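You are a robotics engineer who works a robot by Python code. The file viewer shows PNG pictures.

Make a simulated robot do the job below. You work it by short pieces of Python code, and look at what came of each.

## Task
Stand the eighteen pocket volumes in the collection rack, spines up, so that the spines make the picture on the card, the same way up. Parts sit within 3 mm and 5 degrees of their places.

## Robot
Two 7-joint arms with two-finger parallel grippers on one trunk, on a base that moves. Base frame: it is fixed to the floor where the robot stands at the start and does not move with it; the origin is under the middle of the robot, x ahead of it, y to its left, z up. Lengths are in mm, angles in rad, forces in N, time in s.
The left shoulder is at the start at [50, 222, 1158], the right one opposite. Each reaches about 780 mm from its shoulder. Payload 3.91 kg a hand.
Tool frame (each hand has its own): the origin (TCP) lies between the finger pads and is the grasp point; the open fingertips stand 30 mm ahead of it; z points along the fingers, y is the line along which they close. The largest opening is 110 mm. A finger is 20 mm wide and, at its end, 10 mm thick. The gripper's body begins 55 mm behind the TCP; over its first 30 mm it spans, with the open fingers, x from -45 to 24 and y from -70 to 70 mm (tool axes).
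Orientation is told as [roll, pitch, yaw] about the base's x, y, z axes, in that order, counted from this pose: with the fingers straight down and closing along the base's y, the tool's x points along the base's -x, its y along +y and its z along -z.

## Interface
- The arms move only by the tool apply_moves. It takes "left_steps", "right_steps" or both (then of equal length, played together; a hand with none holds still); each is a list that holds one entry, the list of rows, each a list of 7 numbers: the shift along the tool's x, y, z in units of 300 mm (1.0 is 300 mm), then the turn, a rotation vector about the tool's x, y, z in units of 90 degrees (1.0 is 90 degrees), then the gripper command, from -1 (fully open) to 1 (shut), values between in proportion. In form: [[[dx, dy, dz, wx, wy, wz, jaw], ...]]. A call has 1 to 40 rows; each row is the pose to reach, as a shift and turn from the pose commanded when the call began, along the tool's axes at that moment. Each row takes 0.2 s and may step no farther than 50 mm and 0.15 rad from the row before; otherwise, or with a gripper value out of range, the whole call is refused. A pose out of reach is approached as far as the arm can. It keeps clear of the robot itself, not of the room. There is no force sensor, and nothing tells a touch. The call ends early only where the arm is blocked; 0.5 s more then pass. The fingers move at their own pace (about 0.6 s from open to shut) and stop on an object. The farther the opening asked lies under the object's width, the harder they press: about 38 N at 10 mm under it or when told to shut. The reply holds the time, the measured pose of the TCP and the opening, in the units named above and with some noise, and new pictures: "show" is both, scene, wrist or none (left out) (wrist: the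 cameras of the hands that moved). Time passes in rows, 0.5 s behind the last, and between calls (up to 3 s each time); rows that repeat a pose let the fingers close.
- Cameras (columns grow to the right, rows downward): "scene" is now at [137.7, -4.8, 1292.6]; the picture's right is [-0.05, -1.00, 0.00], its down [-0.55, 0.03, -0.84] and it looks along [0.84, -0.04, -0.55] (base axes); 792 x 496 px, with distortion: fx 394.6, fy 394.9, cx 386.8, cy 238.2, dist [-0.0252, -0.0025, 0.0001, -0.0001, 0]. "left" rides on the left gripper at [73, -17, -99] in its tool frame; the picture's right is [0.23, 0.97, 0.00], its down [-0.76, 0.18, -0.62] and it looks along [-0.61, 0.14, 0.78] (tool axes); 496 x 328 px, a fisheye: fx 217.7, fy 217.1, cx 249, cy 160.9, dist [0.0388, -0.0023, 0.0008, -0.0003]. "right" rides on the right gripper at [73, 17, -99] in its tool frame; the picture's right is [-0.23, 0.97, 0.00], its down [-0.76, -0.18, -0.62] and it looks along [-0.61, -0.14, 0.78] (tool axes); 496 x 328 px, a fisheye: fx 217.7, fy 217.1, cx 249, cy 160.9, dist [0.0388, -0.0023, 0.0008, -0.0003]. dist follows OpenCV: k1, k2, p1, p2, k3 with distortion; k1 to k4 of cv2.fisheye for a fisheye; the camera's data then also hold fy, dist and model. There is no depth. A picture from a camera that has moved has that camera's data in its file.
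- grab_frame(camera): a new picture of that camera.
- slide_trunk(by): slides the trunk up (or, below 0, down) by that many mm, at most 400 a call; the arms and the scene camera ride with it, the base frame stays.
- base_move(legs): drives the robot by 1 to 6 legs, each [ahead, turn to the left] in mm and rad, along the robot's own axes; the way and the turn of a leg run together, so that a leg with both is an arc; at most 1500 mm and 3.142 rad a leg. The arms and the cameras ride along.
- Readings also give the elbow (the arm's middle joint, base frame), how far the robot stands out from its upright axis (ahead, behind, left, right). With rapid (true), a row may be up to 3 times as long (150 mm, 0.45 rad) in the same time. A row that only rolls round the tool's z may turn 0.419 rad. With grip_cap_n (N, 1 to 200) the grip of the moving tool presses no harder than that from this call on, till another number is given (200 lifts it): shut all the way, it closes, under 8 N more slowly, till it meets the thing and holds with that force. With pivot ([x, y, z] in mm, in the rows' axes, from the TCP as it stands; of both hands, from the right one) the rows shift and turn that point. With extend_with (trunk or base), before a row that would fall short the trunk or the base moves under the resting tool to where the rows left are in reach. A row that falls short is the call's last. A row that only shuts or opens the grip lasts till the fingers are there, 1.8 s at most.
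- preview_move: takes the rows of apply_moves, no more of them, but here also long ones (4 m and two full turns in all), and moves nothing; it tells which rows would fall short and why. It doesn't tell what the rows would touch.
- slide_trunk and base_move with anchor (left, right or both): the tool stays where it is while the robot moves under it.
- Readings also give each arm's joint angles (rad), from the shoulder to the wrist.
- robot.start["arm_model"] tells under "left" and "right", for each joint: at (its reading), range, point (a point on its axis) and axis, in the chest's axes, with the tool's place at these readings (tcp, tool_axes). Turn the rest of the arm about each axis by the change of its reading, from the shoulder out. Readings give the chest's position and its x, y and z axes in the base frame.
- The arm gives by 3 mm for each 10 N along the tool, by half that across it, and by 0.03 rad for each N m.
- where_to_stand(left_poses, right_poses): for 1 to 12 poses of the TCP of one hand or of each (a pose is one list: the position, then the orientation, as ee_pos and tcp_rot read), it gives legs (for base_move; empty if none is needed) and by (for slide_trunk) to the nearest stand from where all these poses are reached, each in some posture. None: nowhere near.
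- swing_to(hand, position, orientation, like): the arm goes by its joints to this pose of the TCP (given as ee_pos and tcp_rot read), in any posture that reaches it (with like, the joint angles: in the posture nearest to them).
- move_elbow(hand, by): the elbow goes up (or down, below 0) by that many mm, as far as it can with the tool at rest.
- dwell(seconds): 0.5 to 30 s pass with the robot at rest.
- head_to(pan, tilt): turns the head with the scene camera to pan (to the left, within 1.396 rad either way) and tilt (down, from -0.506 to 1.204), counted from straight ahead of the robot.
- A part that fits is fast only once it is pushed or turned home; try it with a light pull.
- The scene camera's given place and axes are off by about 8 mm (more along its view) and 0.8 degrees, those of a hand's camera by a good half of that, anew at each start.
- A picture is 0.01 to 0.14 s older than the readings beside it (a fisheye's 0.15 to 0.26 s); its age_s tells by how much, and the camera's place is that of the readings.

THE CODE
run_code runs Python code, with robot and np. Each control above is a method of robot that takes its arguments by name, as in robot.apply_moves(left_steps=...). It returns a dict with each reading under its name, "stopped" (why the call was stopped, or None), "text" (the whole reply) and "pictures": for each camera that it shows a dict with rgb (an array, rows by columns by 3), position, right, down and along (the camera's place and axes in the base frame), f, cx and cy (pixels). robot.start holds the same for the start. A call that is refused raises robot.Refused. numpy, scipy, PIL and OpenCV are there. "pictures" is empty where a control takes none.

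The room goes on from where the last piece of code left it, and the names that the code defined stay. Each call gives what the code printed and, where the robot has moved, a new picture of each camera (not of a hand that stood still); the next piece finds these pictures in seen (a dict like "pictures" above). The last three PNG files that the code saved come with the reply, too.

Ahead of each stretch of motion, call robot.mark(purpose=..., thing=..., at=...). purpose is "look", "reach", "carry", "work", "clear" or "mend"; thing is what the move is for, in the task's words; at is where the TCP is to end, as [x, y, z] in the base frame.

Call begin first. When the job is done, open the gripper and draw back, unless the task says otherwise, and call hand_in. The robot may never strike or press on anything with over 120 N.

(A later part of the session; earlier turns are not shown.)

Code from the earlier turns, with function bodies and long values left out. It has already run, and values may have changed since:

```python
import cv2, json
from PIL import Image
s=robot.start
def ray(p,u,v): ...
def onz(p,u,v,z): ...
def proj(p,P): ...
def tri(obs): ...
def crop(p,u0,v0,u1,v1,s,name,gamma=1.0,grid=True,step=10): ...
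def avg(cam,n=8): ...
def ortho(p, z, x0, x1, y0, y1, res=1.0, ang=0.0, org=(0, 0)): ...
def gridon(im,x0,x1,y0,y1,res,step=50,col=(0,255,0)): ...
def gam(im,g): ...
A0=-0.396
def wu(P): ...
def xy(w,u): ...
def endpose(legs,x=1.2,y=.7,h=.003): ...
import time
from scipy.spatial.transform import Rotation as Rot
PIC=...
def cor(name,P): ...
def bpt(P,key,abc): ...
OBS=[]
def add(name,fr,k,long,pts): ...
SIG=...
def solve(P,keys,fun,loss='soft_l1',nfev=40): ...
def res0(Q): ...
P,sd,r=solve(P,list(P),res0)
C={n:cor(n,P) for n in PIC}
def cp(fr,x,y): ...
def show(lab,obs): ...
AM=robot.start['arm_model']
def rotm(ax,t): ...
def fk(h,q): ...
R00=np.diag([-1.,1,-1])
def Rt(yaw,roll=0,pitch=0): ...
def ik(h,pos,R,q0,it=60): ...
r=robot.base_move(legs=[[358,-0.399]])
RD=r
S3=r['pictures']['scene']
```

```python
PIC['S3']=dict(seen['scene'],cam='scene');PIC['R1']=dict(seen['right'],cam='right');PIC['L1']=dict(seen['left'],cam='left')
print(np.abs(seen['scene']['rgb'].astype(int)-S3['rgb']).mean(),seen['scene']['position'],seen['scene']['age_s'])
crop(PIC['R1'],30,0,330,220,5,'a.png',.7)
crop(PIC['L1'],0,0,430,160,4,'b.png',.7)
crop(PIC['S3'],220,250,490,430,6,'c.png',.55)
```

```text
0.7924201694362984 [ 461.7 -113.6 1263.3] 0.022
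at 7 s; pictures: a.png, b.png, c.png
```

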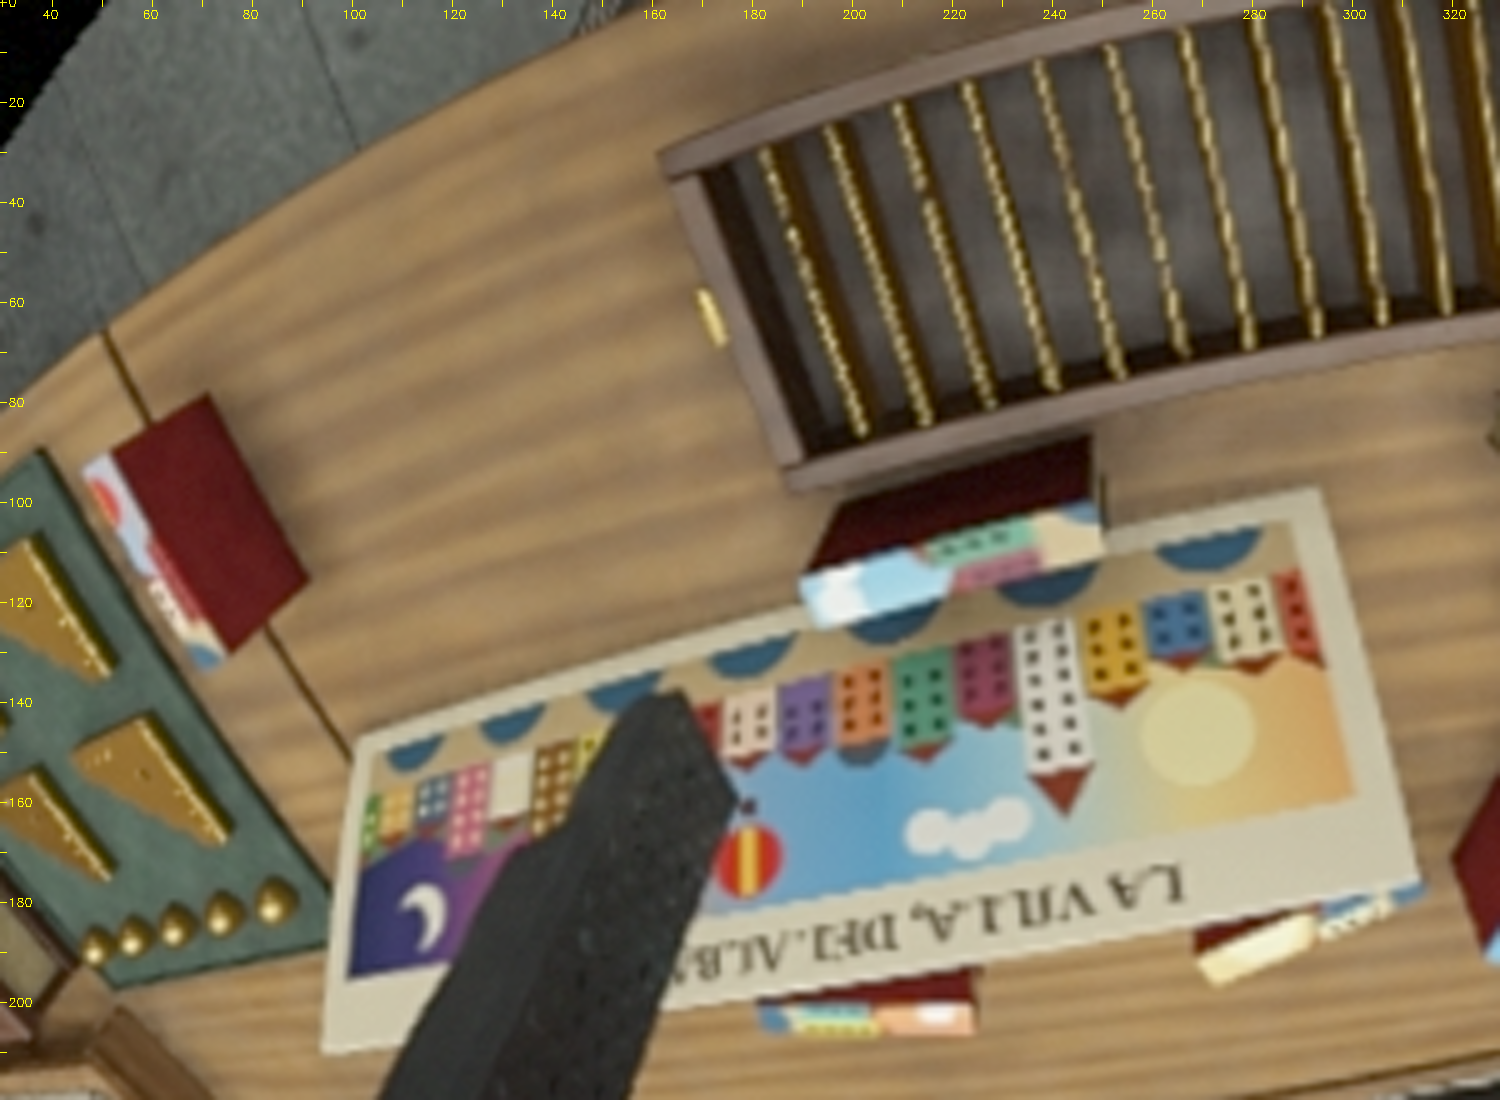

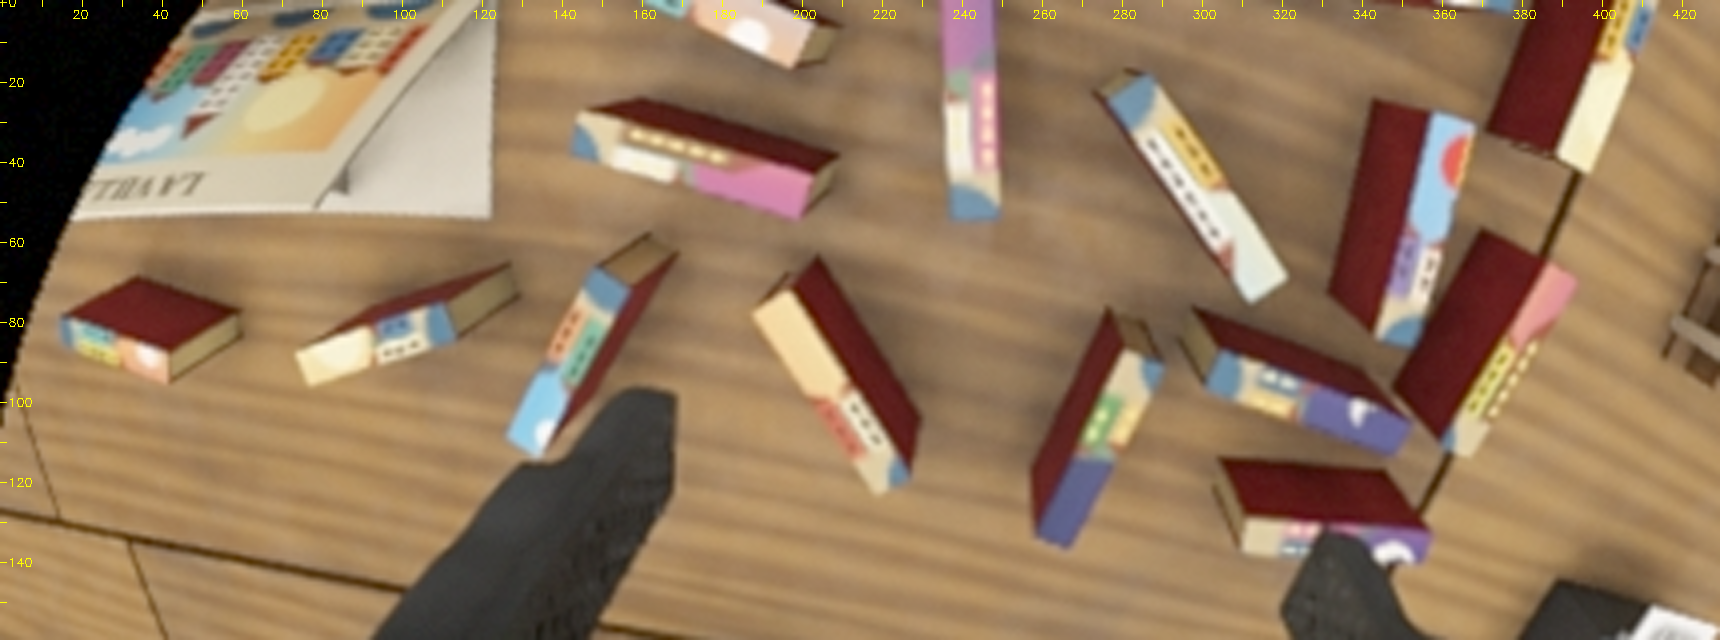

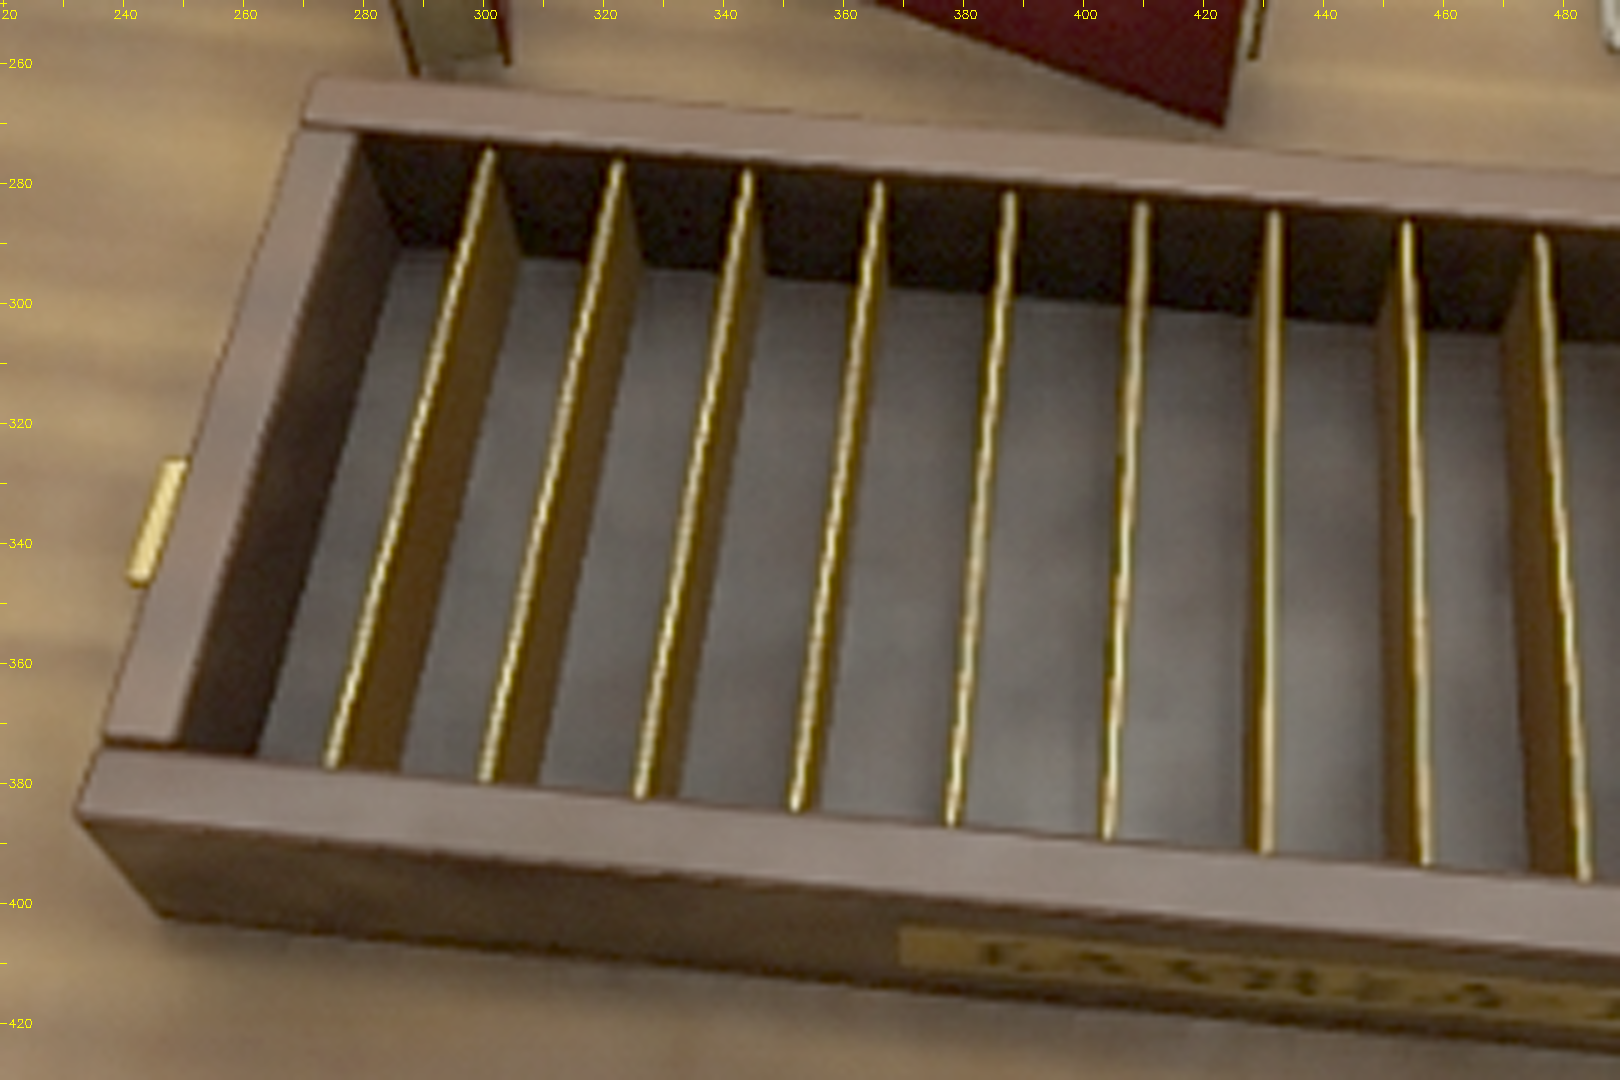

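```python
def camT(p):
    R=np.stack([p['right'],p['down'],p['along']],1); U,_,Vt=np.linalg.svd(R); T=np.eye(4);T[:3,:3]=U@Vt;T[:3,3]=p['position'];return T
for a,b in(('L0','L1'),('R0','R1')):
    T=camT(PIC[b])@np.linalg.inv(camT(PIC[a])); print(T[:3,3],Rot.from_matrix(T[:3,:3]).as_rotvec().round(4).tolist())
f=(0,0,2)
P['b12']=np.array([*xy(930,-240),A0+1.3])
def addc(name,fr,key,pts):
    for abc,(x,y) in pts: OBS.append((name,key,abc,np.array(cp(fr,x,y))))
addc('S3',f,'rack',[((1,1,1),(545,526)),((-1,1,1),(465,771)),((-1,-1,1),(1486,857)),((1,-1,1),(1372,591)),((-1,1,0),(494,805)),((-1,-1,0),(1417,884))])
addc('S3',f,'b8',[((1,-1,1),(294,615)),((1,1,1),(307,577)),((-1,-1,1),(60,616)),((-1,1,1),(82,578)),((1,-1,0),(353,682))])
addc('S3',f,'b15',[((1,-1,1),(554,446)),((1,1,1),(594,443)),((-1,-1,1),(557,318)),((-1,1,1),(590,316))])
addc('S3',f,'b18',[((1,1,1),(518,182)),((1,-1,1),(543,184)),((-1,1,1),(449,264)),((-1,-1,1),(475,268))])
addc('S3',f,'b6',[((1,1,1),(1364,493)),((1,-1,1),(1379,525)),((-1,1,1),(1163,483)),((-1,-1,1),(1171,511))])
f=(30,0,5)
addc('R1',f,'rack',[((-1,-1,1),(657,152)),((1,-1,1),(792,494))])
addc('R1',f,'b6',[((1,1,1),(815,629)),((1,-1,1),(800,577)),((-1,1,1),(1106,552)),((-1,-1,1),(1097,499))])
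addc('R1',f,'b12',[((1,1,1),(974,1002)),((1,-1,1),(976,1033)),((-1,1,1),(759,1003)),((-1,-1,1),(762,1032))])
addc('R1',f,'b2',[((1,-1,1),(1196,956)),((1,1,1),(1217,986))])
addc('R1',f,'b10',[((1,-1,1),(108,451)),((1,1,1),(80,468)),((-1,-1,1),(231,652)),((-1,1,1),(203,670)),((1,-1,0),(207,393))])
f=(0,0,4)
addc('L1',f,'b12',[((1,1,1),(172,348)),((1,-1,1),(167,382)),((-1,1,1),(64,314)),((-1,-1,1),(63,342))])
addc('L1',f,'b2',[((1,-1,1),(295,352)),((1,1,1),(309,386)),((-1,-1,1),(441,301)),((-1,1,1),(456,338))])
addc('L1',f,'b18',[((1,1,1),(1067,549)),((1,-1,1),(1034,535)),((-1,1,1),(1165,367)),((-1,-1,1),(1127,348))])
addc('L1',f,'b4',[((1,1,1),(1287,276)),((1,-1,1),(1251,303)),((-1,1,1),(1149,73)),((-1,-1,1),(1107,101))])
addc('L1',f,'b14',[((1,1,1),(814,178)),((1,-1,1),(800,219)),((-1,1,1),(579,110)),((-1,-1,1),(570,153))])
P,sd,r=solve(P,list(P),res0)
for k in P: print(k,P[k],sd[k], wu(P[k][:2]).round() if k[0]=='b' or k=='rack' else '')
e=r.fun[:2*len(OBS)].reshape(-1,2)*.5; print(np.sqrt((e**2).mean()))
for o,x in zip(OBS,e):
    if np.abs(x).max()>1.5: print(o,x)
```

```text
[344.283 -74.776   0.252] [-0.0009, 0.0011, -0.4125]
[345.322 -70.603   0.253] [0.0012, 0.0007, -0.4119]
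scene [-2.882 13.723 -8.037  0.017  0.016 -0.009] [0.936 1.042 0.729 0.001 0.001 0.001] 
left [ 0.97   2.738 -0.027 -0.01  -0.003  0.002] [1.27  2.097 1.202 0.004 0.002 0.002] 
right [-3.208  0.421 10.757  0.003  0.005 -0.   ] [1.354 1.715 1.212 0.003 0.002 0.002] 
zt [863.149] [1.057] 
dim [109.391  19.966  72.437] [0.251 0.198 0.296] 
rack [ 575.592 -249.636   -0.398] [0.628 0.879 0.001] [627.  -8.]
rdim [132.573 443.005  47.101] [0.496 0.588 0.444] 
b3 [810.814 187.192  -0.414] [1.263 1.168 0.01 ] [676. 485.]
b8 [712.694  94.966  -1.86 ] [0.791 0.982 0.004] [621. 363.]
b5 [774.185  78.691  -1.705] [1.194 1.047 0.014] [684. 371.]
b13 [960.651 136.125   2.625] [2.06  1.388 0.018] [834. 496.]
b9 [891.034  86.08    2.868] [1.57  1.081 0.006] [789. 423.]
b16 [1054.929   45.775    1.358] [1.877 1.22  0.018] [956. 449.]
b17 [974.007  30.28    1.116] [1.639 1.196 0.015] [887. 404.]
b4 [864.367 -16.076   0.49 ] [1.036 1.051 0.005] [804. 319.]
b18 [984.593 -78.171  -0.555] [1.047 1.115 0.005] [939. 308.]
b15 [ 807.981 -104.835    2.984] [0.891 1.048 0.005] [786. 215.]
b1 [ 930.078 -194.342   -2.849] [1.474 1.184 0.009] [933. 179.]
b14 [ 807.799 -227.816    0.999] [0.931 1.023 0.008] [833. 101.]
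b11 [ 737.078 -206.964    0.838] [1.071 1.107 0.012] [760.  93.]
b7 [ 882.469 -322.402   -0.882] [1.298 1.197 0.009] [939.  43.]
b6 [ 603.774 -441.025   -1.952] [0.701 0.975 0.006] [ 727. -174.]
b10 [ 368.06  -713.118    2.75 ] [0.914 1.16  0.011] [ 615. -516.]
b2 [ 835.891 -428.5     -1.637] [0.975 1.184 0.01 ] [936. -73.]
b12 [ 761.272 -635.629    0.962] [1.094 1.504 0.014] [ 948. -293.]
0.4645757867981611
('S0', 'b7', (np.float64(-1.0), np.float64(-1.0), 1), array([501.1, 194.5])) [ 1.607 -0.131]
('S1', 'b15', (np.float64(1.0), np.float64(1.0), 1), array([171.1, 222.7])) [ 0.241 -1.627]
('L0', 'b11', (np.float64(-1.0), np.float64(1.0), 0), array([ 77.929, 109.071])) [ 1.235 -1.88 ]
at 7 s; pictures: none, as the robot has not moved
```

```python
from scipy.ndimage import map_coordinates, gaussian_filter
from scipy.sparse import lil_matrix
# rin: inner depth, inner length, divider top below rim, floor above table, pitch
P['rin']=np.array([112.5,423.,3.,6.,23.6]); P['bias']=np.zeros(2)
def Rz(a): c,s_=np.cos(a),np.sin(a); return np.array([[c,-s_,0],[s_,c,0],[0,0,1.]])
def toolT(p,h):
    # nominal tool pose that belongs to a hand picture's given camera place
    return camT(p)@np.linalg.inv(MOUNT[h])
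MOUNT={}
for h,n,sg in(('left','L0',-1),('right','R0',1)):
    Rs=[Rt(0).T@camT(PIC[n])[:3,:3]]
    al=np.array([-0.6073,-sg*0.1416,0.7818]);al/=np.linalg.norm(al); rt=np.array([-sg*0.2274,0.9738,0]); rt-=al*(al@rt); rt/=np.linalg.norm(rt)
    T=np.eye(4);T[:3,:3]=np.stack([rt,np.cross(al,rt),al],1);T[:3,3]=[73,sg*17,-99];MOUNT[h]=T
    print(h,Rot.from_matrix(Rs[0]@T[:3,:3].T).as_rotvec())
def objT(Q,key,name=None):
    b=Q[key]
    if len(b)==3: return Rz(b[2]),np.array([b[0],b[1],Q['zt'][0]])
    return Rot.from_rotvec([b[4],b[5],0]).as_matrix()@Rz(b[2]),np.array([b[0],b[1],b[3]])
def local(Q,kind,c):
    # c: N x 3 coefficients
    if kind=='book': return c*Q['dim']*[.5,.5,1]
    if kind=='out': return c*Q['rdim']*[.5,.5,1]
    ri=Q['rin']
    if kind=='in': return np.stack([c[:,0]*ri[0]/2,c[:,1]*ri[1]/2,np.where(c[:,2]>.5,Q['rdim'][2],ri[3])],1)
    if kind=='div': return np.stack([c[:,0]*ri[0]/2,c[:,1]*ri[4],np.full(len(c),Q['rdim'][2]-ri[2])],1)
def world(Q,key,kind,c):
    R,t=objT(Q,key); return local(Q,kind,c)@R.T+t
def cardbox():
    a=np.array([*xy(762,-280),864.]);b=np.array([*xy(847,-280),1013.]); up=(b-a)/np.linalg.norm(b-a); u=np.array([*xy(0,1),0]); 
    return ((a+b)/2,np.stack([np.cross(u,up),u,up],1),np.array([4,262,92.]))
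def boxes(Q,name):
    p=PIC[name]; B=[]
    for k in p.get('books',['b%d'%i for i in range(1,19)]):
        R,t=objT(Q,k); B.append((k,t+R@[0,0,Q['dim'][2]/2],R,Q['dim']/2))
    R,t=objT(Q,'rack');D=Q['rdim'];ri=Q['rin']
    for sg in(1,-1):
        B.append(('rack',t+R@[sg*(D[0]+ri[0])/4,0,D[2]/2],R,np.array([(D[0]-ri[0])/4,D[1]/2,D[2]/2])))
        B.append(('rack',t+R@[0,sg*(D[1]+ri[1])/4,D[2]/2],R,np.array([D[0]/2,(D[1]-ri[1])/4,D[2]/2])))
    for i in range(-8,9): B.append(('rack',t+R@[0,i*ri[4],(D[2]-ri[2])/2],R,np.array([ri[0]/2,.9,(D[2]-ri[2])/2])))
    B.append(('card',*cardbox()))
    for h,(T,wd) in p.get('hands',{}).items():
        R=T[:3,:3];t=T[:3,3]; m=2 if h==p['cam'] else 12
        for sg in(1,-1):
            B.append(('hand',t+R@[0,sg*(wd/2+5),15],R,np.array([10+m,5+m,15+m])))
            B.append(('hand',t+R@[0,sg*(wd/2+8),-28],R,np.array([11+m,8+m,30+m])))
        B.append(('hand',t+R@[-10,0,-72],R,np.array([35+m,70+m,17+m])))
        if h!=p['cam']: B.append(('hand',t+R@[20,0,-170],R,np.array([90,70,90.])))
    return B
def hidden(o,X,B,own,marg=1.2):
    hid=np.zeros(len(X),bool)
    for k,c,R,hd in B:
        hd=hd-.45 if k==own else hd+marg
        oo=(o-c)@R; d=(X-o)@R; d=np.where(np.abs(d)<1e-9,1e-9,d)
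        t1=(-hd-oo)/d;t2=(hd-oo)/d; tn=np.minimum(t1,t2).max(1);tf=np.maximum(t1,t2).min(1)
        hid|=(tn<tf)&(tn<1)&(tf>0)
    return hid
def lin(a,b,n,m=.08):
    t=np.linspace(m,1-m,n)[:,None]; a=np.array(a,float);b=np.array(b,float); return a+(b-a)*t,np.tile((b-a)*1e-3,(n,1))
def edges(Q,key,o):
    E=[]
    if key=='rack':
        for sg in(1,-1):
            E.append(('in',*lin((sg,-1,1),(sg,1,1),50,.02),0)); E.append(('in',*lin((-1,sg,1),(1,sg,1),12),0))
            E.append(('out',*lin((sg,-1,1),(sg,1,1),25,.02),0)); E.append(('out',*lin((-1,sg,1),(1,sg,1),8),0))
            E.append(('in',*lin((sg,-1,0),(sg,1,0),36,.028),0))
        E.append(('out',*lin((-1,-1,0),(-1,1,0),20,.02),0))
        for i in range(-8,9): E.append(('div',*lin((-1,i,1),(1,i,1),8),1))
    else:
        R,t=objT(Q,key); ol=(o-t)@R
        for sg in(1,-1):
            E.append(('book',*lin((-1,sg,1),(1,sg,1),12),0)); E.append(('book',*lin((sg,-1,1),(sg,1,1),3,.25),0))
            if ol[1]*sg>Q['dim'][1]/2+.06*np.linalg.norm(ol):
                E.append(('book',*lin((-1,sg,0),(1,sg,0),8),0))
                for a in(1,-1): E.append(('book',*lin((a,sg,0),(a,sg,1),6,.12),0))
    return E
def measure(Q,name,keys,rng=2.5):
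    p=cor(name,Q); o=p['position']; B=boxes(Q,name); out=[]
    if 'flt' not in PIC[name]: PIC[name]['flt']=[gaussian_filter((PIC[name]['rgb'][...,i]/255.)**1.0*255,.5) for i in range(3)]
    im=PIC[name]['flt']; H,W=im[0].shape; ss=np.arange(-rng-1.5,rng+1.51,.25)
    for key in keys:
        G={}
        for kind,c,dc,ridge in edges(Q,key,o): G.setdefault((kind,ridge),[]).append((c,dc))
        for (kind,ridge),v in G.items():
            c=np.vstack([x[0] for x in v]);dc=np.vstack([x[1] for x in v])
            X=world(Q,key,kind,c); uv=proj(p,X); tg=proj(p,world(Q,key,kind,c+dc))-uv
            ok=((X-o)@p['along']>30)&(uv[:,0]>5)&(uv[:,0]<W-6)&(uv[:,1]>5)&(uv[:,1]<H-6)&~hidden(o,X,B,key)
            if p['model']=='fisheye': ok&=np.hypot(uv[:,0]-p['cx'],uv[:,1]-p['cy'])<240
            if not ok.any(): continue
            c=c[ok];uv=uv[ok];tg=tg[ok];tg/=np.linalg.norm(tg,axis=1,keepdims=True)+1e-12;nn=np.stack([-tg[:,1],tg[:,0]],1)
            pts=uv[:,None,None,:]+ss[None,:,None,None]*nn[:,None,None,:]+np.array([-1.5,-.5,.5,1.5])[None,None,:,None]*tg[:,None,None,:]
            pr=np.stack([map_coordinates(ch,[pts[...,1],pts[...,0]],order=1).mean(2) for ch in im],-1)
            lum=pr.mean(-1); g=np.zeros_like(lum)
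            if ridge: g[:,5:-5]=np.minimum(lum[:,5:-5]-lum[:,:-10],lum[:,5:-5]-lum[:,10:])*.5+(lum[:,5:-5]-(lum[:,:-10]+lum[:,10:])/2)*.5
            else: g[:,2:-2]=np.linalg.norm(pr[:,4:]-pr[:,:-4],axis=-1)/1.7
            sc=g*np.exp(-.5*(ss/(rng*.8))**2); lm=np.zeros_like(g,bool); lm[:,1:-1]=(g[:,1:-1]>=g[:,:-2])&(g[:,1:-1]>g[:,2:]); lm&=np.abs(ss)<=rng
            sc=np.where(lm,sc,0); j=np.clip(sc.argmax(1),3,len(ss)-4); i=np.arange(len(j)); good=(sc[i,j]>0)&(g[i,j]>5)
            d=ss[j]+.25*.5*(g[i,j-1]-g[i,j+1])/np.minimum(g[i,j-1]-2*g[i,j]+g[i,j+1],-1e-6)
            pol=np.zeros(len(j)) if ridge else np.tanh((lum[i,j+3]-lum[i,j-3])/15)
            if good.any(): out.append(dict(name=name,key=key,kind=kind,c=c[good],uv=(uv+d[:,None]*nn)[good],n=nn[good],pol=pol[good],w=np.clip(g[i,j]/20,.3,1)[good]))
    return out
def eres(Q,M,C):
    b=Q['bias']; return [(((proj(C[m['name']],world(Q,m['key'],m['kind'],m['c']))-m['uv'])*m['n']).sum(1)+m['pol']*b[int(PIC[m['name']]['cam']!='scene')])*m['w']/.35 for m in M]
NS=np.array([1,1,1,.0015,.0015,.0015])
def deps(m):
    return {PIC[m['name']]['cam'],'n_'+m['name'],m['key'],'zt','bias'}|({'dim'} if m['kind']=='book' else {'rdim','rin'})
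def fit(Q,keys,M,pri,it=4,fs=1.5):
    # Gauss-Newton with Cauchy weights; pri: {key:(mean,sigma)}
    Q=dict(Q); sz=[len(Q[k]) for k in keys]; ix=dict(zip(keys,np.cumsum([0]+sz))); N=sum(sz); names={m['name'] for m in M}
    off=np.cumsum([0]+[len(m['c']) for m in M]); D=[deps(m) for m in M]
    for _ in range(it):
        C={n:cor(n,Q) for n in names}; r0=np.concatenate(eres(Q,M,C)); J=np.zeros((len(r0),N))
        for k in keys:
            sel=[i for i in range(len(M)) if k in D[i]]
            if not sel: continue
            Ms=[M[i] for i in sel]; rows=np.concatenate([np.arange(off[i],off[i+1]) for i in sel])
            for j in range(len(Q[k])):
                Q2=dict(Q);Q2[k]=Q[k].copy();Q2[k][j]+=1e-5
                C2={n:cor(n,Q2) for n in {m['name'] for m in Ms}} if (k in SIG or k[:2]=='n_') else C
                J[rows,ix[k]+j]=(np.concatenate(eres(Q2,Ms,C2))-r0[rows])/1e-5
        w=1/(1+(r0/fs)**2); Hh=J.T@(J*w[:,None]); g=J.T@(w*r0)
        for k in keys:
            mu,sg=pri.get(k,(Q[k],np.full(len(Q[k]),50.))); a=ix[k];b=a+len(Q[k]); Hh[a:b,a:b]+=np.diag(1/np.asarray(sg,float)**2*np.ones(len(Q[k]))); g[a:b]+=(Q[k]-mu)/np.asarray(sg,float)**2
        dx=-np.linalg.solve(Hh,g)
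        for k in keys: Q[k]=Q[k]+dx[ix[k]:ix[k]+len(Q[k])]
    sdv=np.sqrt(np.diag(np.linalg.inv(Hh))); return Q,{k:sdv[ix[k]:ix[k]+len(Q[k])] for k in keys},r0*.35
def overlay(Q,name,keys,u0,v0,u1,v1,sc,fn,g=.75,M=None):
    p=cor(name,Q); im=cv2.resize(gam(p['rgb'][v0:v1,u0:u1],g),None,fx=sc,fy=sc,interpolation=cv2.INTER_CUBIC); B=boxes(Q,name)
    for key in keys:
        for kind,c,dc,ridge in edges(Q,key,p['position']):
            X=world(Q,key,kind,c); ok=~hidden(p['position'],X,B,key)&((X-p['position'])@p['along']>20)
            for u,v in proj(p,X)[ok]: cv2.circle(im,(int(((u-u0+.5)*sc-.5)*16),int(((v-v0+.5)*sc-.5)*16)),22,(0,255,0),-1,cv2.LINE_AA,4)
    if fn: Image.fromarray(im).save(fn)
    return im
for nL,nR,ns in(('L0','R0',['S0','S1','S2']),('L1','R1',['S3'])):
    hs={'left':(toolT(PIC[nL],'left'),110),'right':(toolT(PIC[nR],'right'),110)}
    for n in ns+[nL,nR]: PIC[n]['hands']=hs; P['n_'+n]=np.zeros(6)
ALL=['rack']+['b%d'%i for i in range(1,19)]
PRI={c:(np.zeros(6),SIG[c]) for c in SIG}
for n in PIC: PRI['n_'+n]=(np.zeros(6),NS)
t=time.time()
for rng in(3,2,1.5,1.5):
    M=[m for n in PIC for m in measure(P,n,ALL,rng)]
    P,sd,e=fit(P,list(P),M,PRI,it=3); print(len(e),np.median(np.abs(e)),time.time()-t)
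for k in P: print(k,P[k],sd[k], wu(P[k][:2]).round() if k in ALL else '')
overlay(P,'S3',ALL,0,80,792,460,2,'a.png');overlay(P,'R1',ALL,30,0,496,220,4,'b.png');overlay(P,'L1',ALL,0,0,430,160,4,'c.png');
```

```text
left [ 0.     0.    -0.001]
right [-0. -0. -0.]
4472 0.14407638223606295 2.959536075592041
4424 0.13837821195131528 4.916466474533081
4408 0.13585685121906582 6.762538909912109
4405 0.13546091416231446 8.380303859710693
scene [-1.84  10.828 -9.564  0.016  0.015 -0.009] [1.325 1.358 1.416 0.001 0.001 0.001] 
left [ 0.245  3.955 -2.435 -0.007 -0.002 -0.   ] [1.523 1.626 1.575 0.001 0.002 0.002] 
right [-1.041 -0.741  8.829 -0.003  0.    -0.002] [1.325 1.403 1.535 0.001 0.001 0.002] 
zt [864.396] [1.709] 
dim [109.513  20.459  74.431] [0.257 0.071 0.187] 
rack [ 575.839 -249.993   -0.397] [1.384 1.32  0.002] [628.  -9.]
rdim [133.957 443.806  49.094] [0.316 1.    0.147] 
b3 [809.06  186.178  -0.422] [1.891 1.751 0.003] [675. 484.]
b8 [712.004  94.14   -1.858] [1.678 1.574 0.002] [621. 361.]
b5 [773.189  77.63   -1.693] [1.769 1.607 0.003] [683. 370.]
b13 [958.994 135.936   2.616] [2.138 1.833 0.003] [832. 495.]
b9 [890.318  86.11    2.862] [1.984 1.717 0.003] [788. 423.]
b16 [1053.877   45.817    1.355] [2.296 1.856 0.004] [955. 449.]
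b17 [972.001  29.92    1.112] [2.116 1.757 0.003] [885. 403.]
b4 [863.2   -16.319   0.498] [1.893 1.614 0.002] [803. 318.]
b18 [983.393 -77.898  -0.558] [2.112 1.708 0.002] [937. 307.]
b15 [ 807.44  -105.23     2.985] [1.772 1.517 0.002] [786. 214.]
b1 [ 929.643 -194.363   -2.843] [1.991 1.625 0.003] [933. 179.]
b14 [ 807.019 -228.05     1.007] [1.754 1.503 0.003] [833. 101.]
b11 [ 736.286 -207.863    0.848] [1.629 1.435 0.003] [759.  92.]
b7 [ 881.471 -322.363   -0.887] [1.902 1.609 0.003] [938.  43.]
b6 [ 603.815 -441.602   -1.953] [1.46  1.432 0.003] [ 727. -175.]
b10 [ 367.704 -714.407    2.752] [1.407 1.702 0.004] [ 615. -517.]
b2 [ 836.504 -428.539   -1.654] [1.837 1.628 0.004] [937. -73.]
b12 [ 762.914 -637.029    0.955] [1.847 1.978 0.006] [ 950. -293.]
rin [113.751 421.097   3.078   7.962  23.338] [0.265 0.942 0.211 0.317 0.054] 
bias [-0.095 -0.131] [0.013 0.013] 
n_S0 [ 0.613  0.266 -0.188 -0.    -0.    -0.   ] [0.705 0.612 0.597 0.001 0.001 0.001] 
n_S1 [ 0.07  -0.404  0.266 -0.    -0.     0.   ] [0.784 0.731 0.585 0.001 0.001 0.001] 
n_S2 [-0.547  0.033  0.265 -0.     0.    -0.001] [0.842 0.715 0.77  0.001 0.001 0.001] 
n_L0 [ 0.202 -0.182  0.492 -0.001 -0.    -0.001] [0.814 0.792 0.757 0.001 0.001 0.001] 
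n_R0 [ 0.355  0.004 -0.67   0.     0.     0.   ] [0.825 0.793 0.77  0.001 0.001 0.001] 
n_S3 [-0.899  0.36  -0.107  0.    -0.     0.   ] [0.754 0.657 0.564 0.001 0.001 0.001] 
n_L1 [ 0.216  0.228  0.113  0.001 -0.001  0.001] [0.843 0.794 0.749 0.001 0.001 0.001] 
n_R1 [-0.01  -0.305 -0.171 -0.001 -0.    -0.   ] [0.828 0.792 0.757 0.001 0.001 0.001]
at 7 s; pictures: a.png, b.png, c.png
```

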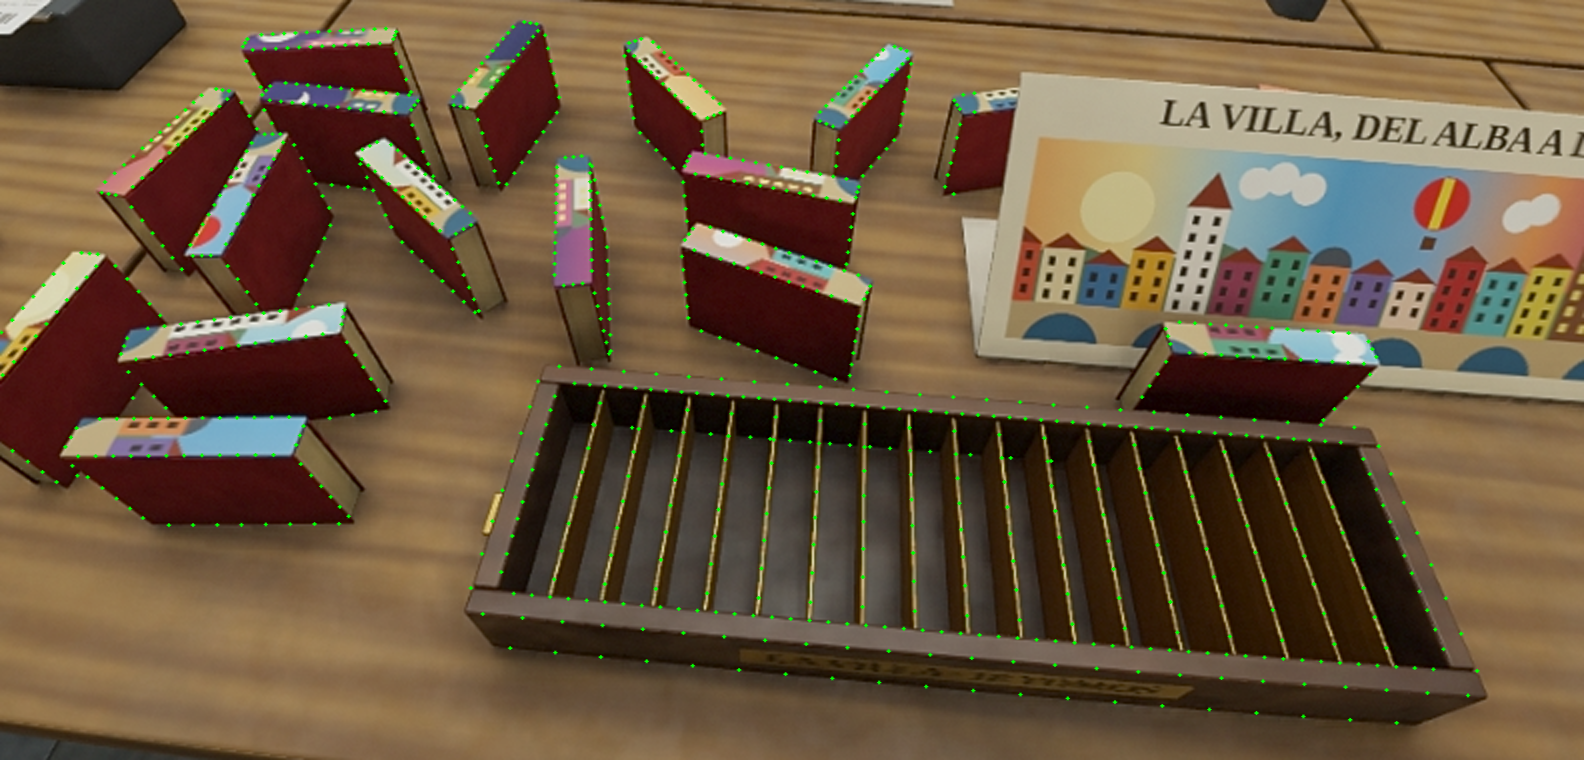

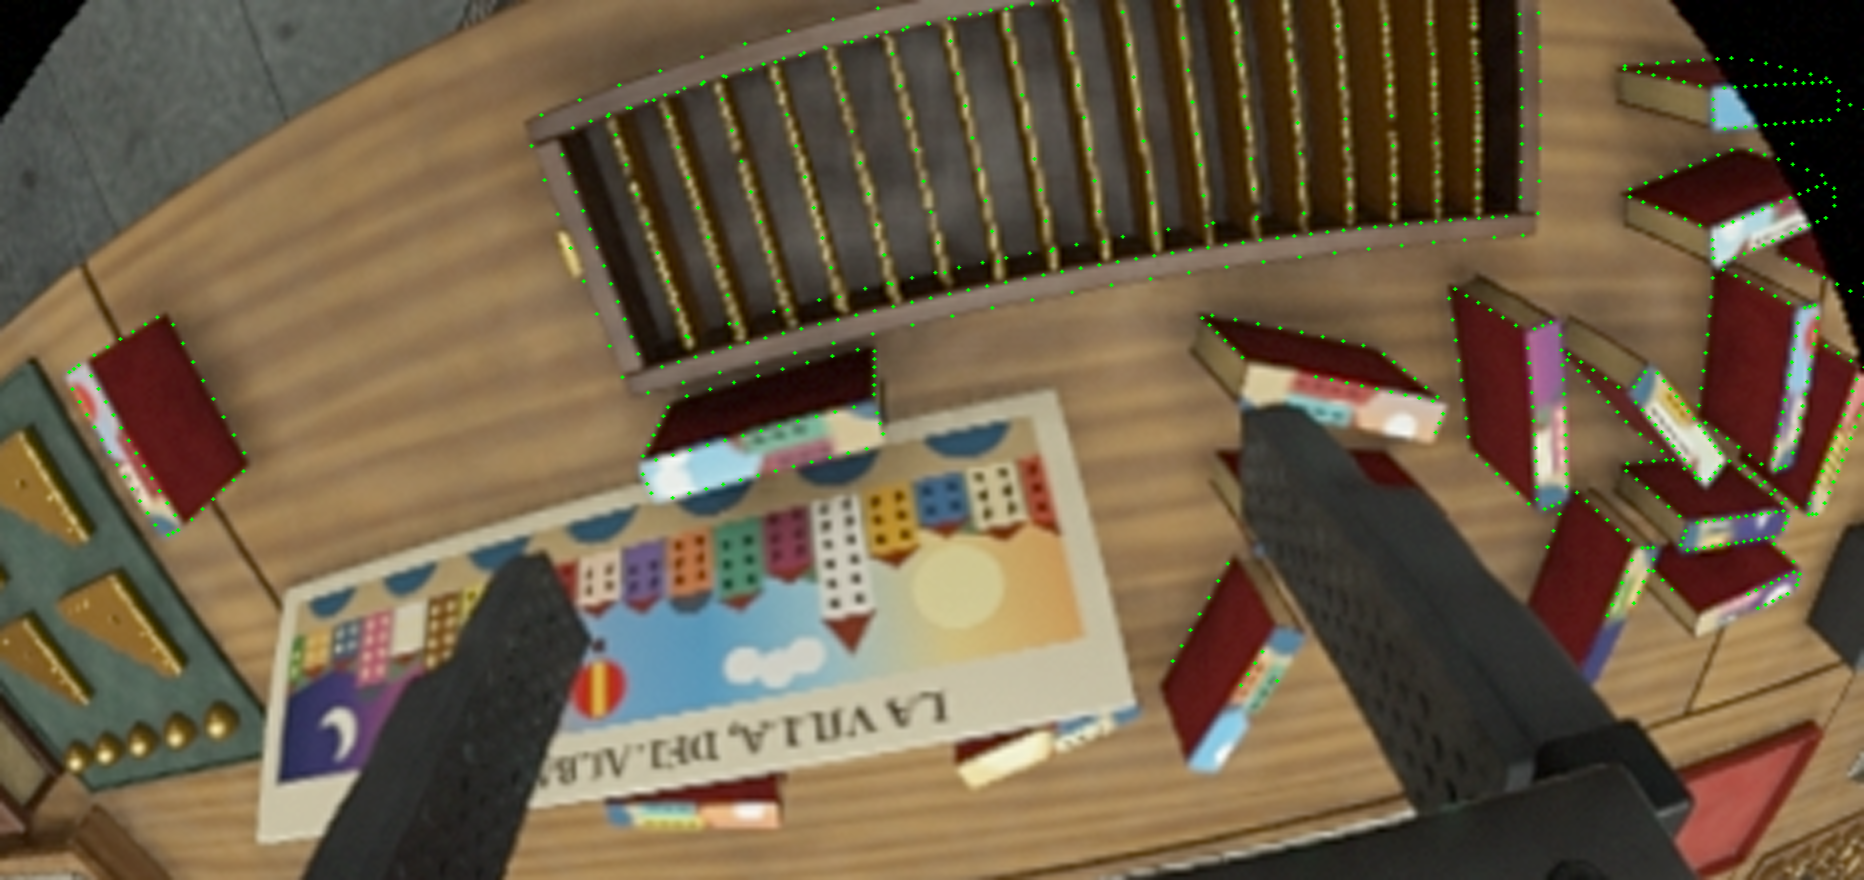

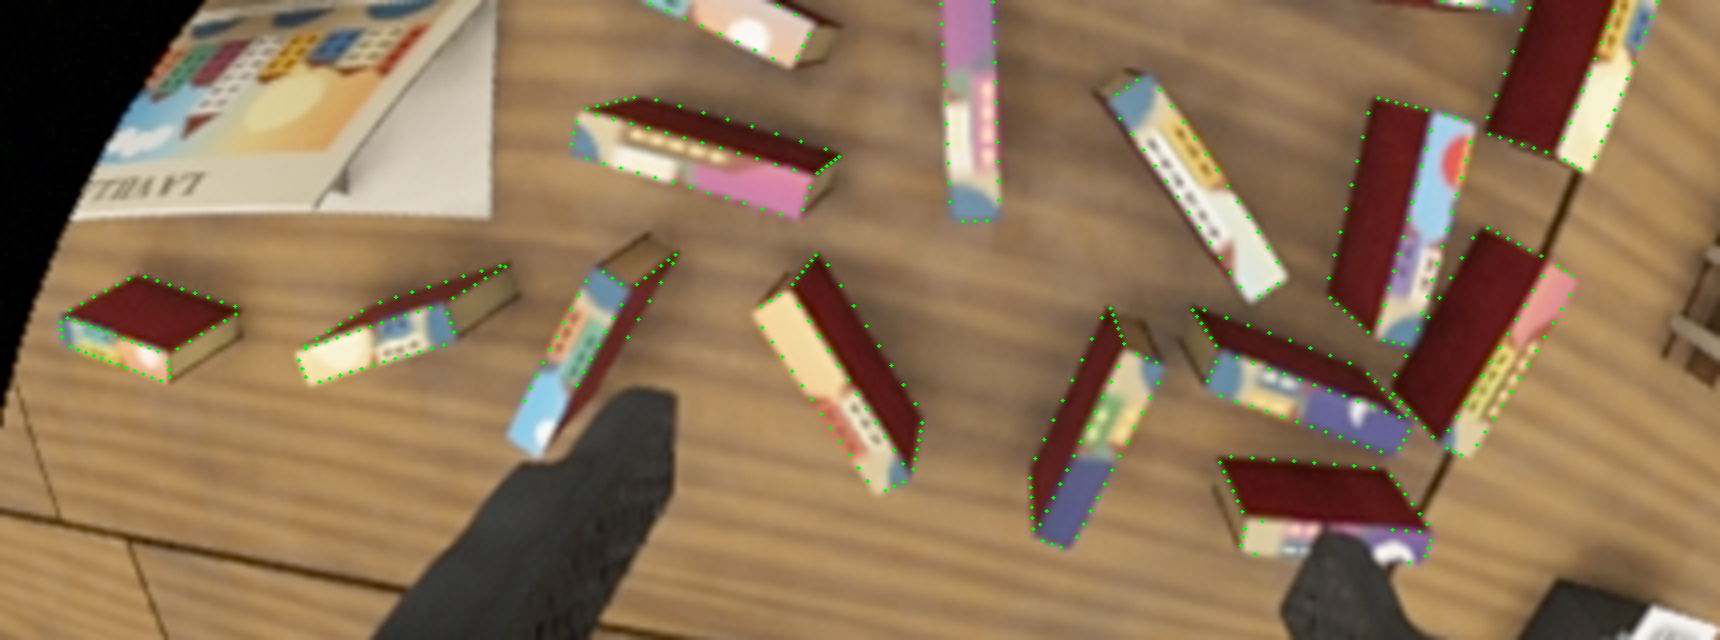

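```python
HEAD=-0.4122
CH=np.array([346.0,-72.0,1157.3])
def pose(p,R): T=np.eye(4);T[:3,:3]=R;T[:3,3]=p;return T
CMD={'left':pose((toolT(PIC['L1'],'left')[:3,3]+RD['left_ee_pos'])/2,Rt(HEAD)),'right':pose((toolT(PIC['R1'],'right')[:3,3]+RD['right_ee_pos'])/2,Rt(HEAD))}
ST={h:np.array([*CMD[h][:3,3],HEAD,0,0]) for h in CMD}   # x,y,z,yaw(unwrapped),tilt about x,tilt about y
JAW={'left':110.,'right':110.}
def st2T(v): return pose(v[:3],Rot.from_rotvec([v[4],v[5],0]).as_matrix()@Rt(v[3]))
def curve(W,rad):
    W=[np.array(w,float) for w in W]; pts=[W[0]]
    ln=lambda a,b:max(np.linalg.norm((b-a)[:3]),1e-6)
    def seg(a,b): return [a+(b-a)*t for t in np.linspace(0,1,60)[1:]]
    for i in range(1,len(W)-1):
        r=rad[i-1]; r1,r2=r if isinstance(r,tuple) else (r,r)
        a=W[i]+(W[i-1]-W[i])*min(r1/ln(W[i-1],W[i]),1 if i==1 else .5); b=W[i]+(W[i+1]-W[i])*min(r2/ln(W[i],W[i+1]),1 if i==len(W)-2 else .5)
        pts+=seg(pts[-1],a); pts+=[(1-t)**2*a+2*t*(1-t)*W[i]+t*t*b for t in np.linspace(0,1,60)[1:]]
    pts+=seg(pts[-1],W[-1]); return np.array(pts)
def timed(pts,v=44,w=.138,ta=2.5,td=3.5):
    d=np.diff(pts,axis=0); ds=np.maximum(np.linalg.norm(d[:,:3],axis=1)/v,np.linalg.norm(d[:,3:],axis=1)/w)+1e-9; S=np.r_[0,np.cumsum(ds)]
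    N=int(np.ceil(S[-1]+(ta+td)/2)); N=max(N,2)
    if N<ta+td: k=N/(ta+td); ta*=k;td*=k
    t=np.linspace(0,N,N*50+1); sp=np.minimum(1,np.minimum(t/ta,(N-t)/td)); s_=np.r_[0,np.cumsum((sp[1:]+sp[:-1])/2)]; s_=s_/s_[-1]*S[-1]
    return np.stack([np.interp(s_[50::50],S,pts[:,j]) for j in range(6)],1)
def rows_for(h,path,widths):
    T0=st2T(ST[h]); out=[]
    for v,wd in zip(path,widths):
        D=np.linalg.inv(T0)@st2T(v); out.append([*map(float,D[:3,3]/300),*map(float,Rot.from_matrix(D[:3,:3]).as_rotvec()/(np.pi/2)),float(np.clip(1-wd/55,-1,1))])
    return out
LOG=[]
def go(plan,preview=False,**kw):
    global RD
    n=max(len(p) for p,w in plan.values()); args={}
    for h,(p,w) in plan.items():
        w=list(np.broadcast_to(w,len(p))); p=list(p); p+=[p[-1]]*(n-len(p)); w+=[w[-1]]*(n-len(w)); args[h+'_steps']=[rows_for(h,p,w)]; plan[h]=(p,w)
    if preview: return robot.preview_move(**args)
    r=robot.apply_moves(**args,**kw); RD=r
    for h,(p,w) in plan.items(): ST[h]=np.array(p[-1]); JAW[h]=w[-1]
    LOG.append((dict((h,ST[h].copy()) for h in ST),{k:v for k,v in r.items() if k not in('pictures','text')}))
    for h in plan:
        print(h,'t',r['clock'],'stop',r['stopped'],'err',(np.array(r[h+'_ee_pos'])-ST[h][:3]).round(1),'rot',r[h+'_tcp_rot'],'w',r[h+'_gripper_width'],'q',r[h+'_joint angles'],'elbow',wu(r[h+'_elbow']).round(),r[h+'_elbow'][2],'chest z',r['chest position'][2])
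    extra=[l for l in r['text'].split('\n') if l.split(':')[0] not in r]
    if extra: print(extra)
    return r
def near(a,ref): return ref+(a-ref+np.pi)%(2*np.pi)-np.pi
ZT=P['zt'][0]; TOP=ZT+P['dim'][2]
b=P['b6']; tgt=np.array([b[0],b[1],TOP+30+18,b[2],0,0]); mid=tgt.copy(); mid[2]+=60
path=timed(curve([ST['right'],mid,tgt],[50])); print(len(path),ST['right'],tgt)
wd=np.interp(np.arange(len(path)),[0,6],[100,44])
print(go({'right':(path,wd)},preview=True)['text'])
```

```text
15 [ 557.25  -340.579 1193.371   -0.412    0.       0.   ] [ 603.815 -441.602  986.828   -1.953    0.       0.   ]
every row is in reach
at 7 s; pictures: scene
```

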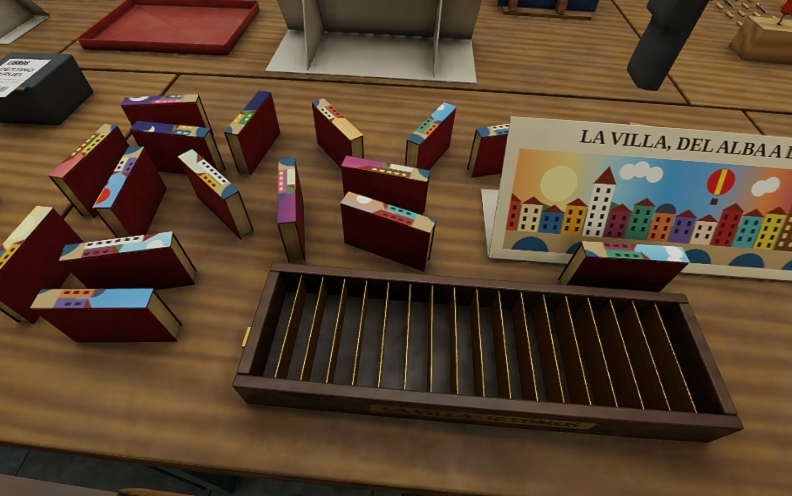

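```python
robot.mark(purpose='reach',thing='pocket volume 6',at=[float(b[0]),float(b[1]),float(TOP+10)])
r=go({'right':(path,wd)},show='both')
CNT=[1]
def snap(r,h,tag=None,books=None):
    CNT[0]+=1; names=[]; hs={}
    for hh in('left','right'):
        T=toolT(r['pictures'][hh],hh) if hh in r['pictures'] else pose(r[hh+'_ee_pos'],Rt(r[hh+'_tcp_rot'][2],*r[hh+'_tcp_rot'][:2]))
        hs[hh]=(T,r[hh+'_gripper_width'])
    for c in (h,'scene'):
        if c not in r['pictures']: continue
        n='%s%d'%(c[0],CNT[0]); PIC[n]=dict(r['pictures'][c],cam=c,hands=hs,st=ST[h].copy(),rd={k:v for k,v in r.items() if k not in('pictures','text')})
        if books is not None: PIC[n]['books']=books
        P['n_'+n]=np.zeros(6); PRI['n_'+n]=(np.zeros(6),NS); names.append(n)
    return names
nm=snap(r,'right'); print(nm, toolT(PIC[nm[0]],'right')[:3,3]-ST['right'][:3])
overlay(P,nm[0],ALL,0,0,496,328,3,'a.png',.6); overlay(P,nm[1],ALL,450,100,792,330,4,'b.png',.6);
```

```text
right t 10.1 stop None err [ 0.5 -0.8 -1.4] rot [0.001, 0.002, -1.956] w 44.0 q [1.761, 1.044, -1.74, 2.066, -1.489, 1.52, -0.586] elbow [ 553. -407.] 1189.6 chest z 1158.8
['r2', 's2'] [ 0.926  0.005 -1.852]
at 10 s; pictures: scene, right, a.png, b.png
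```

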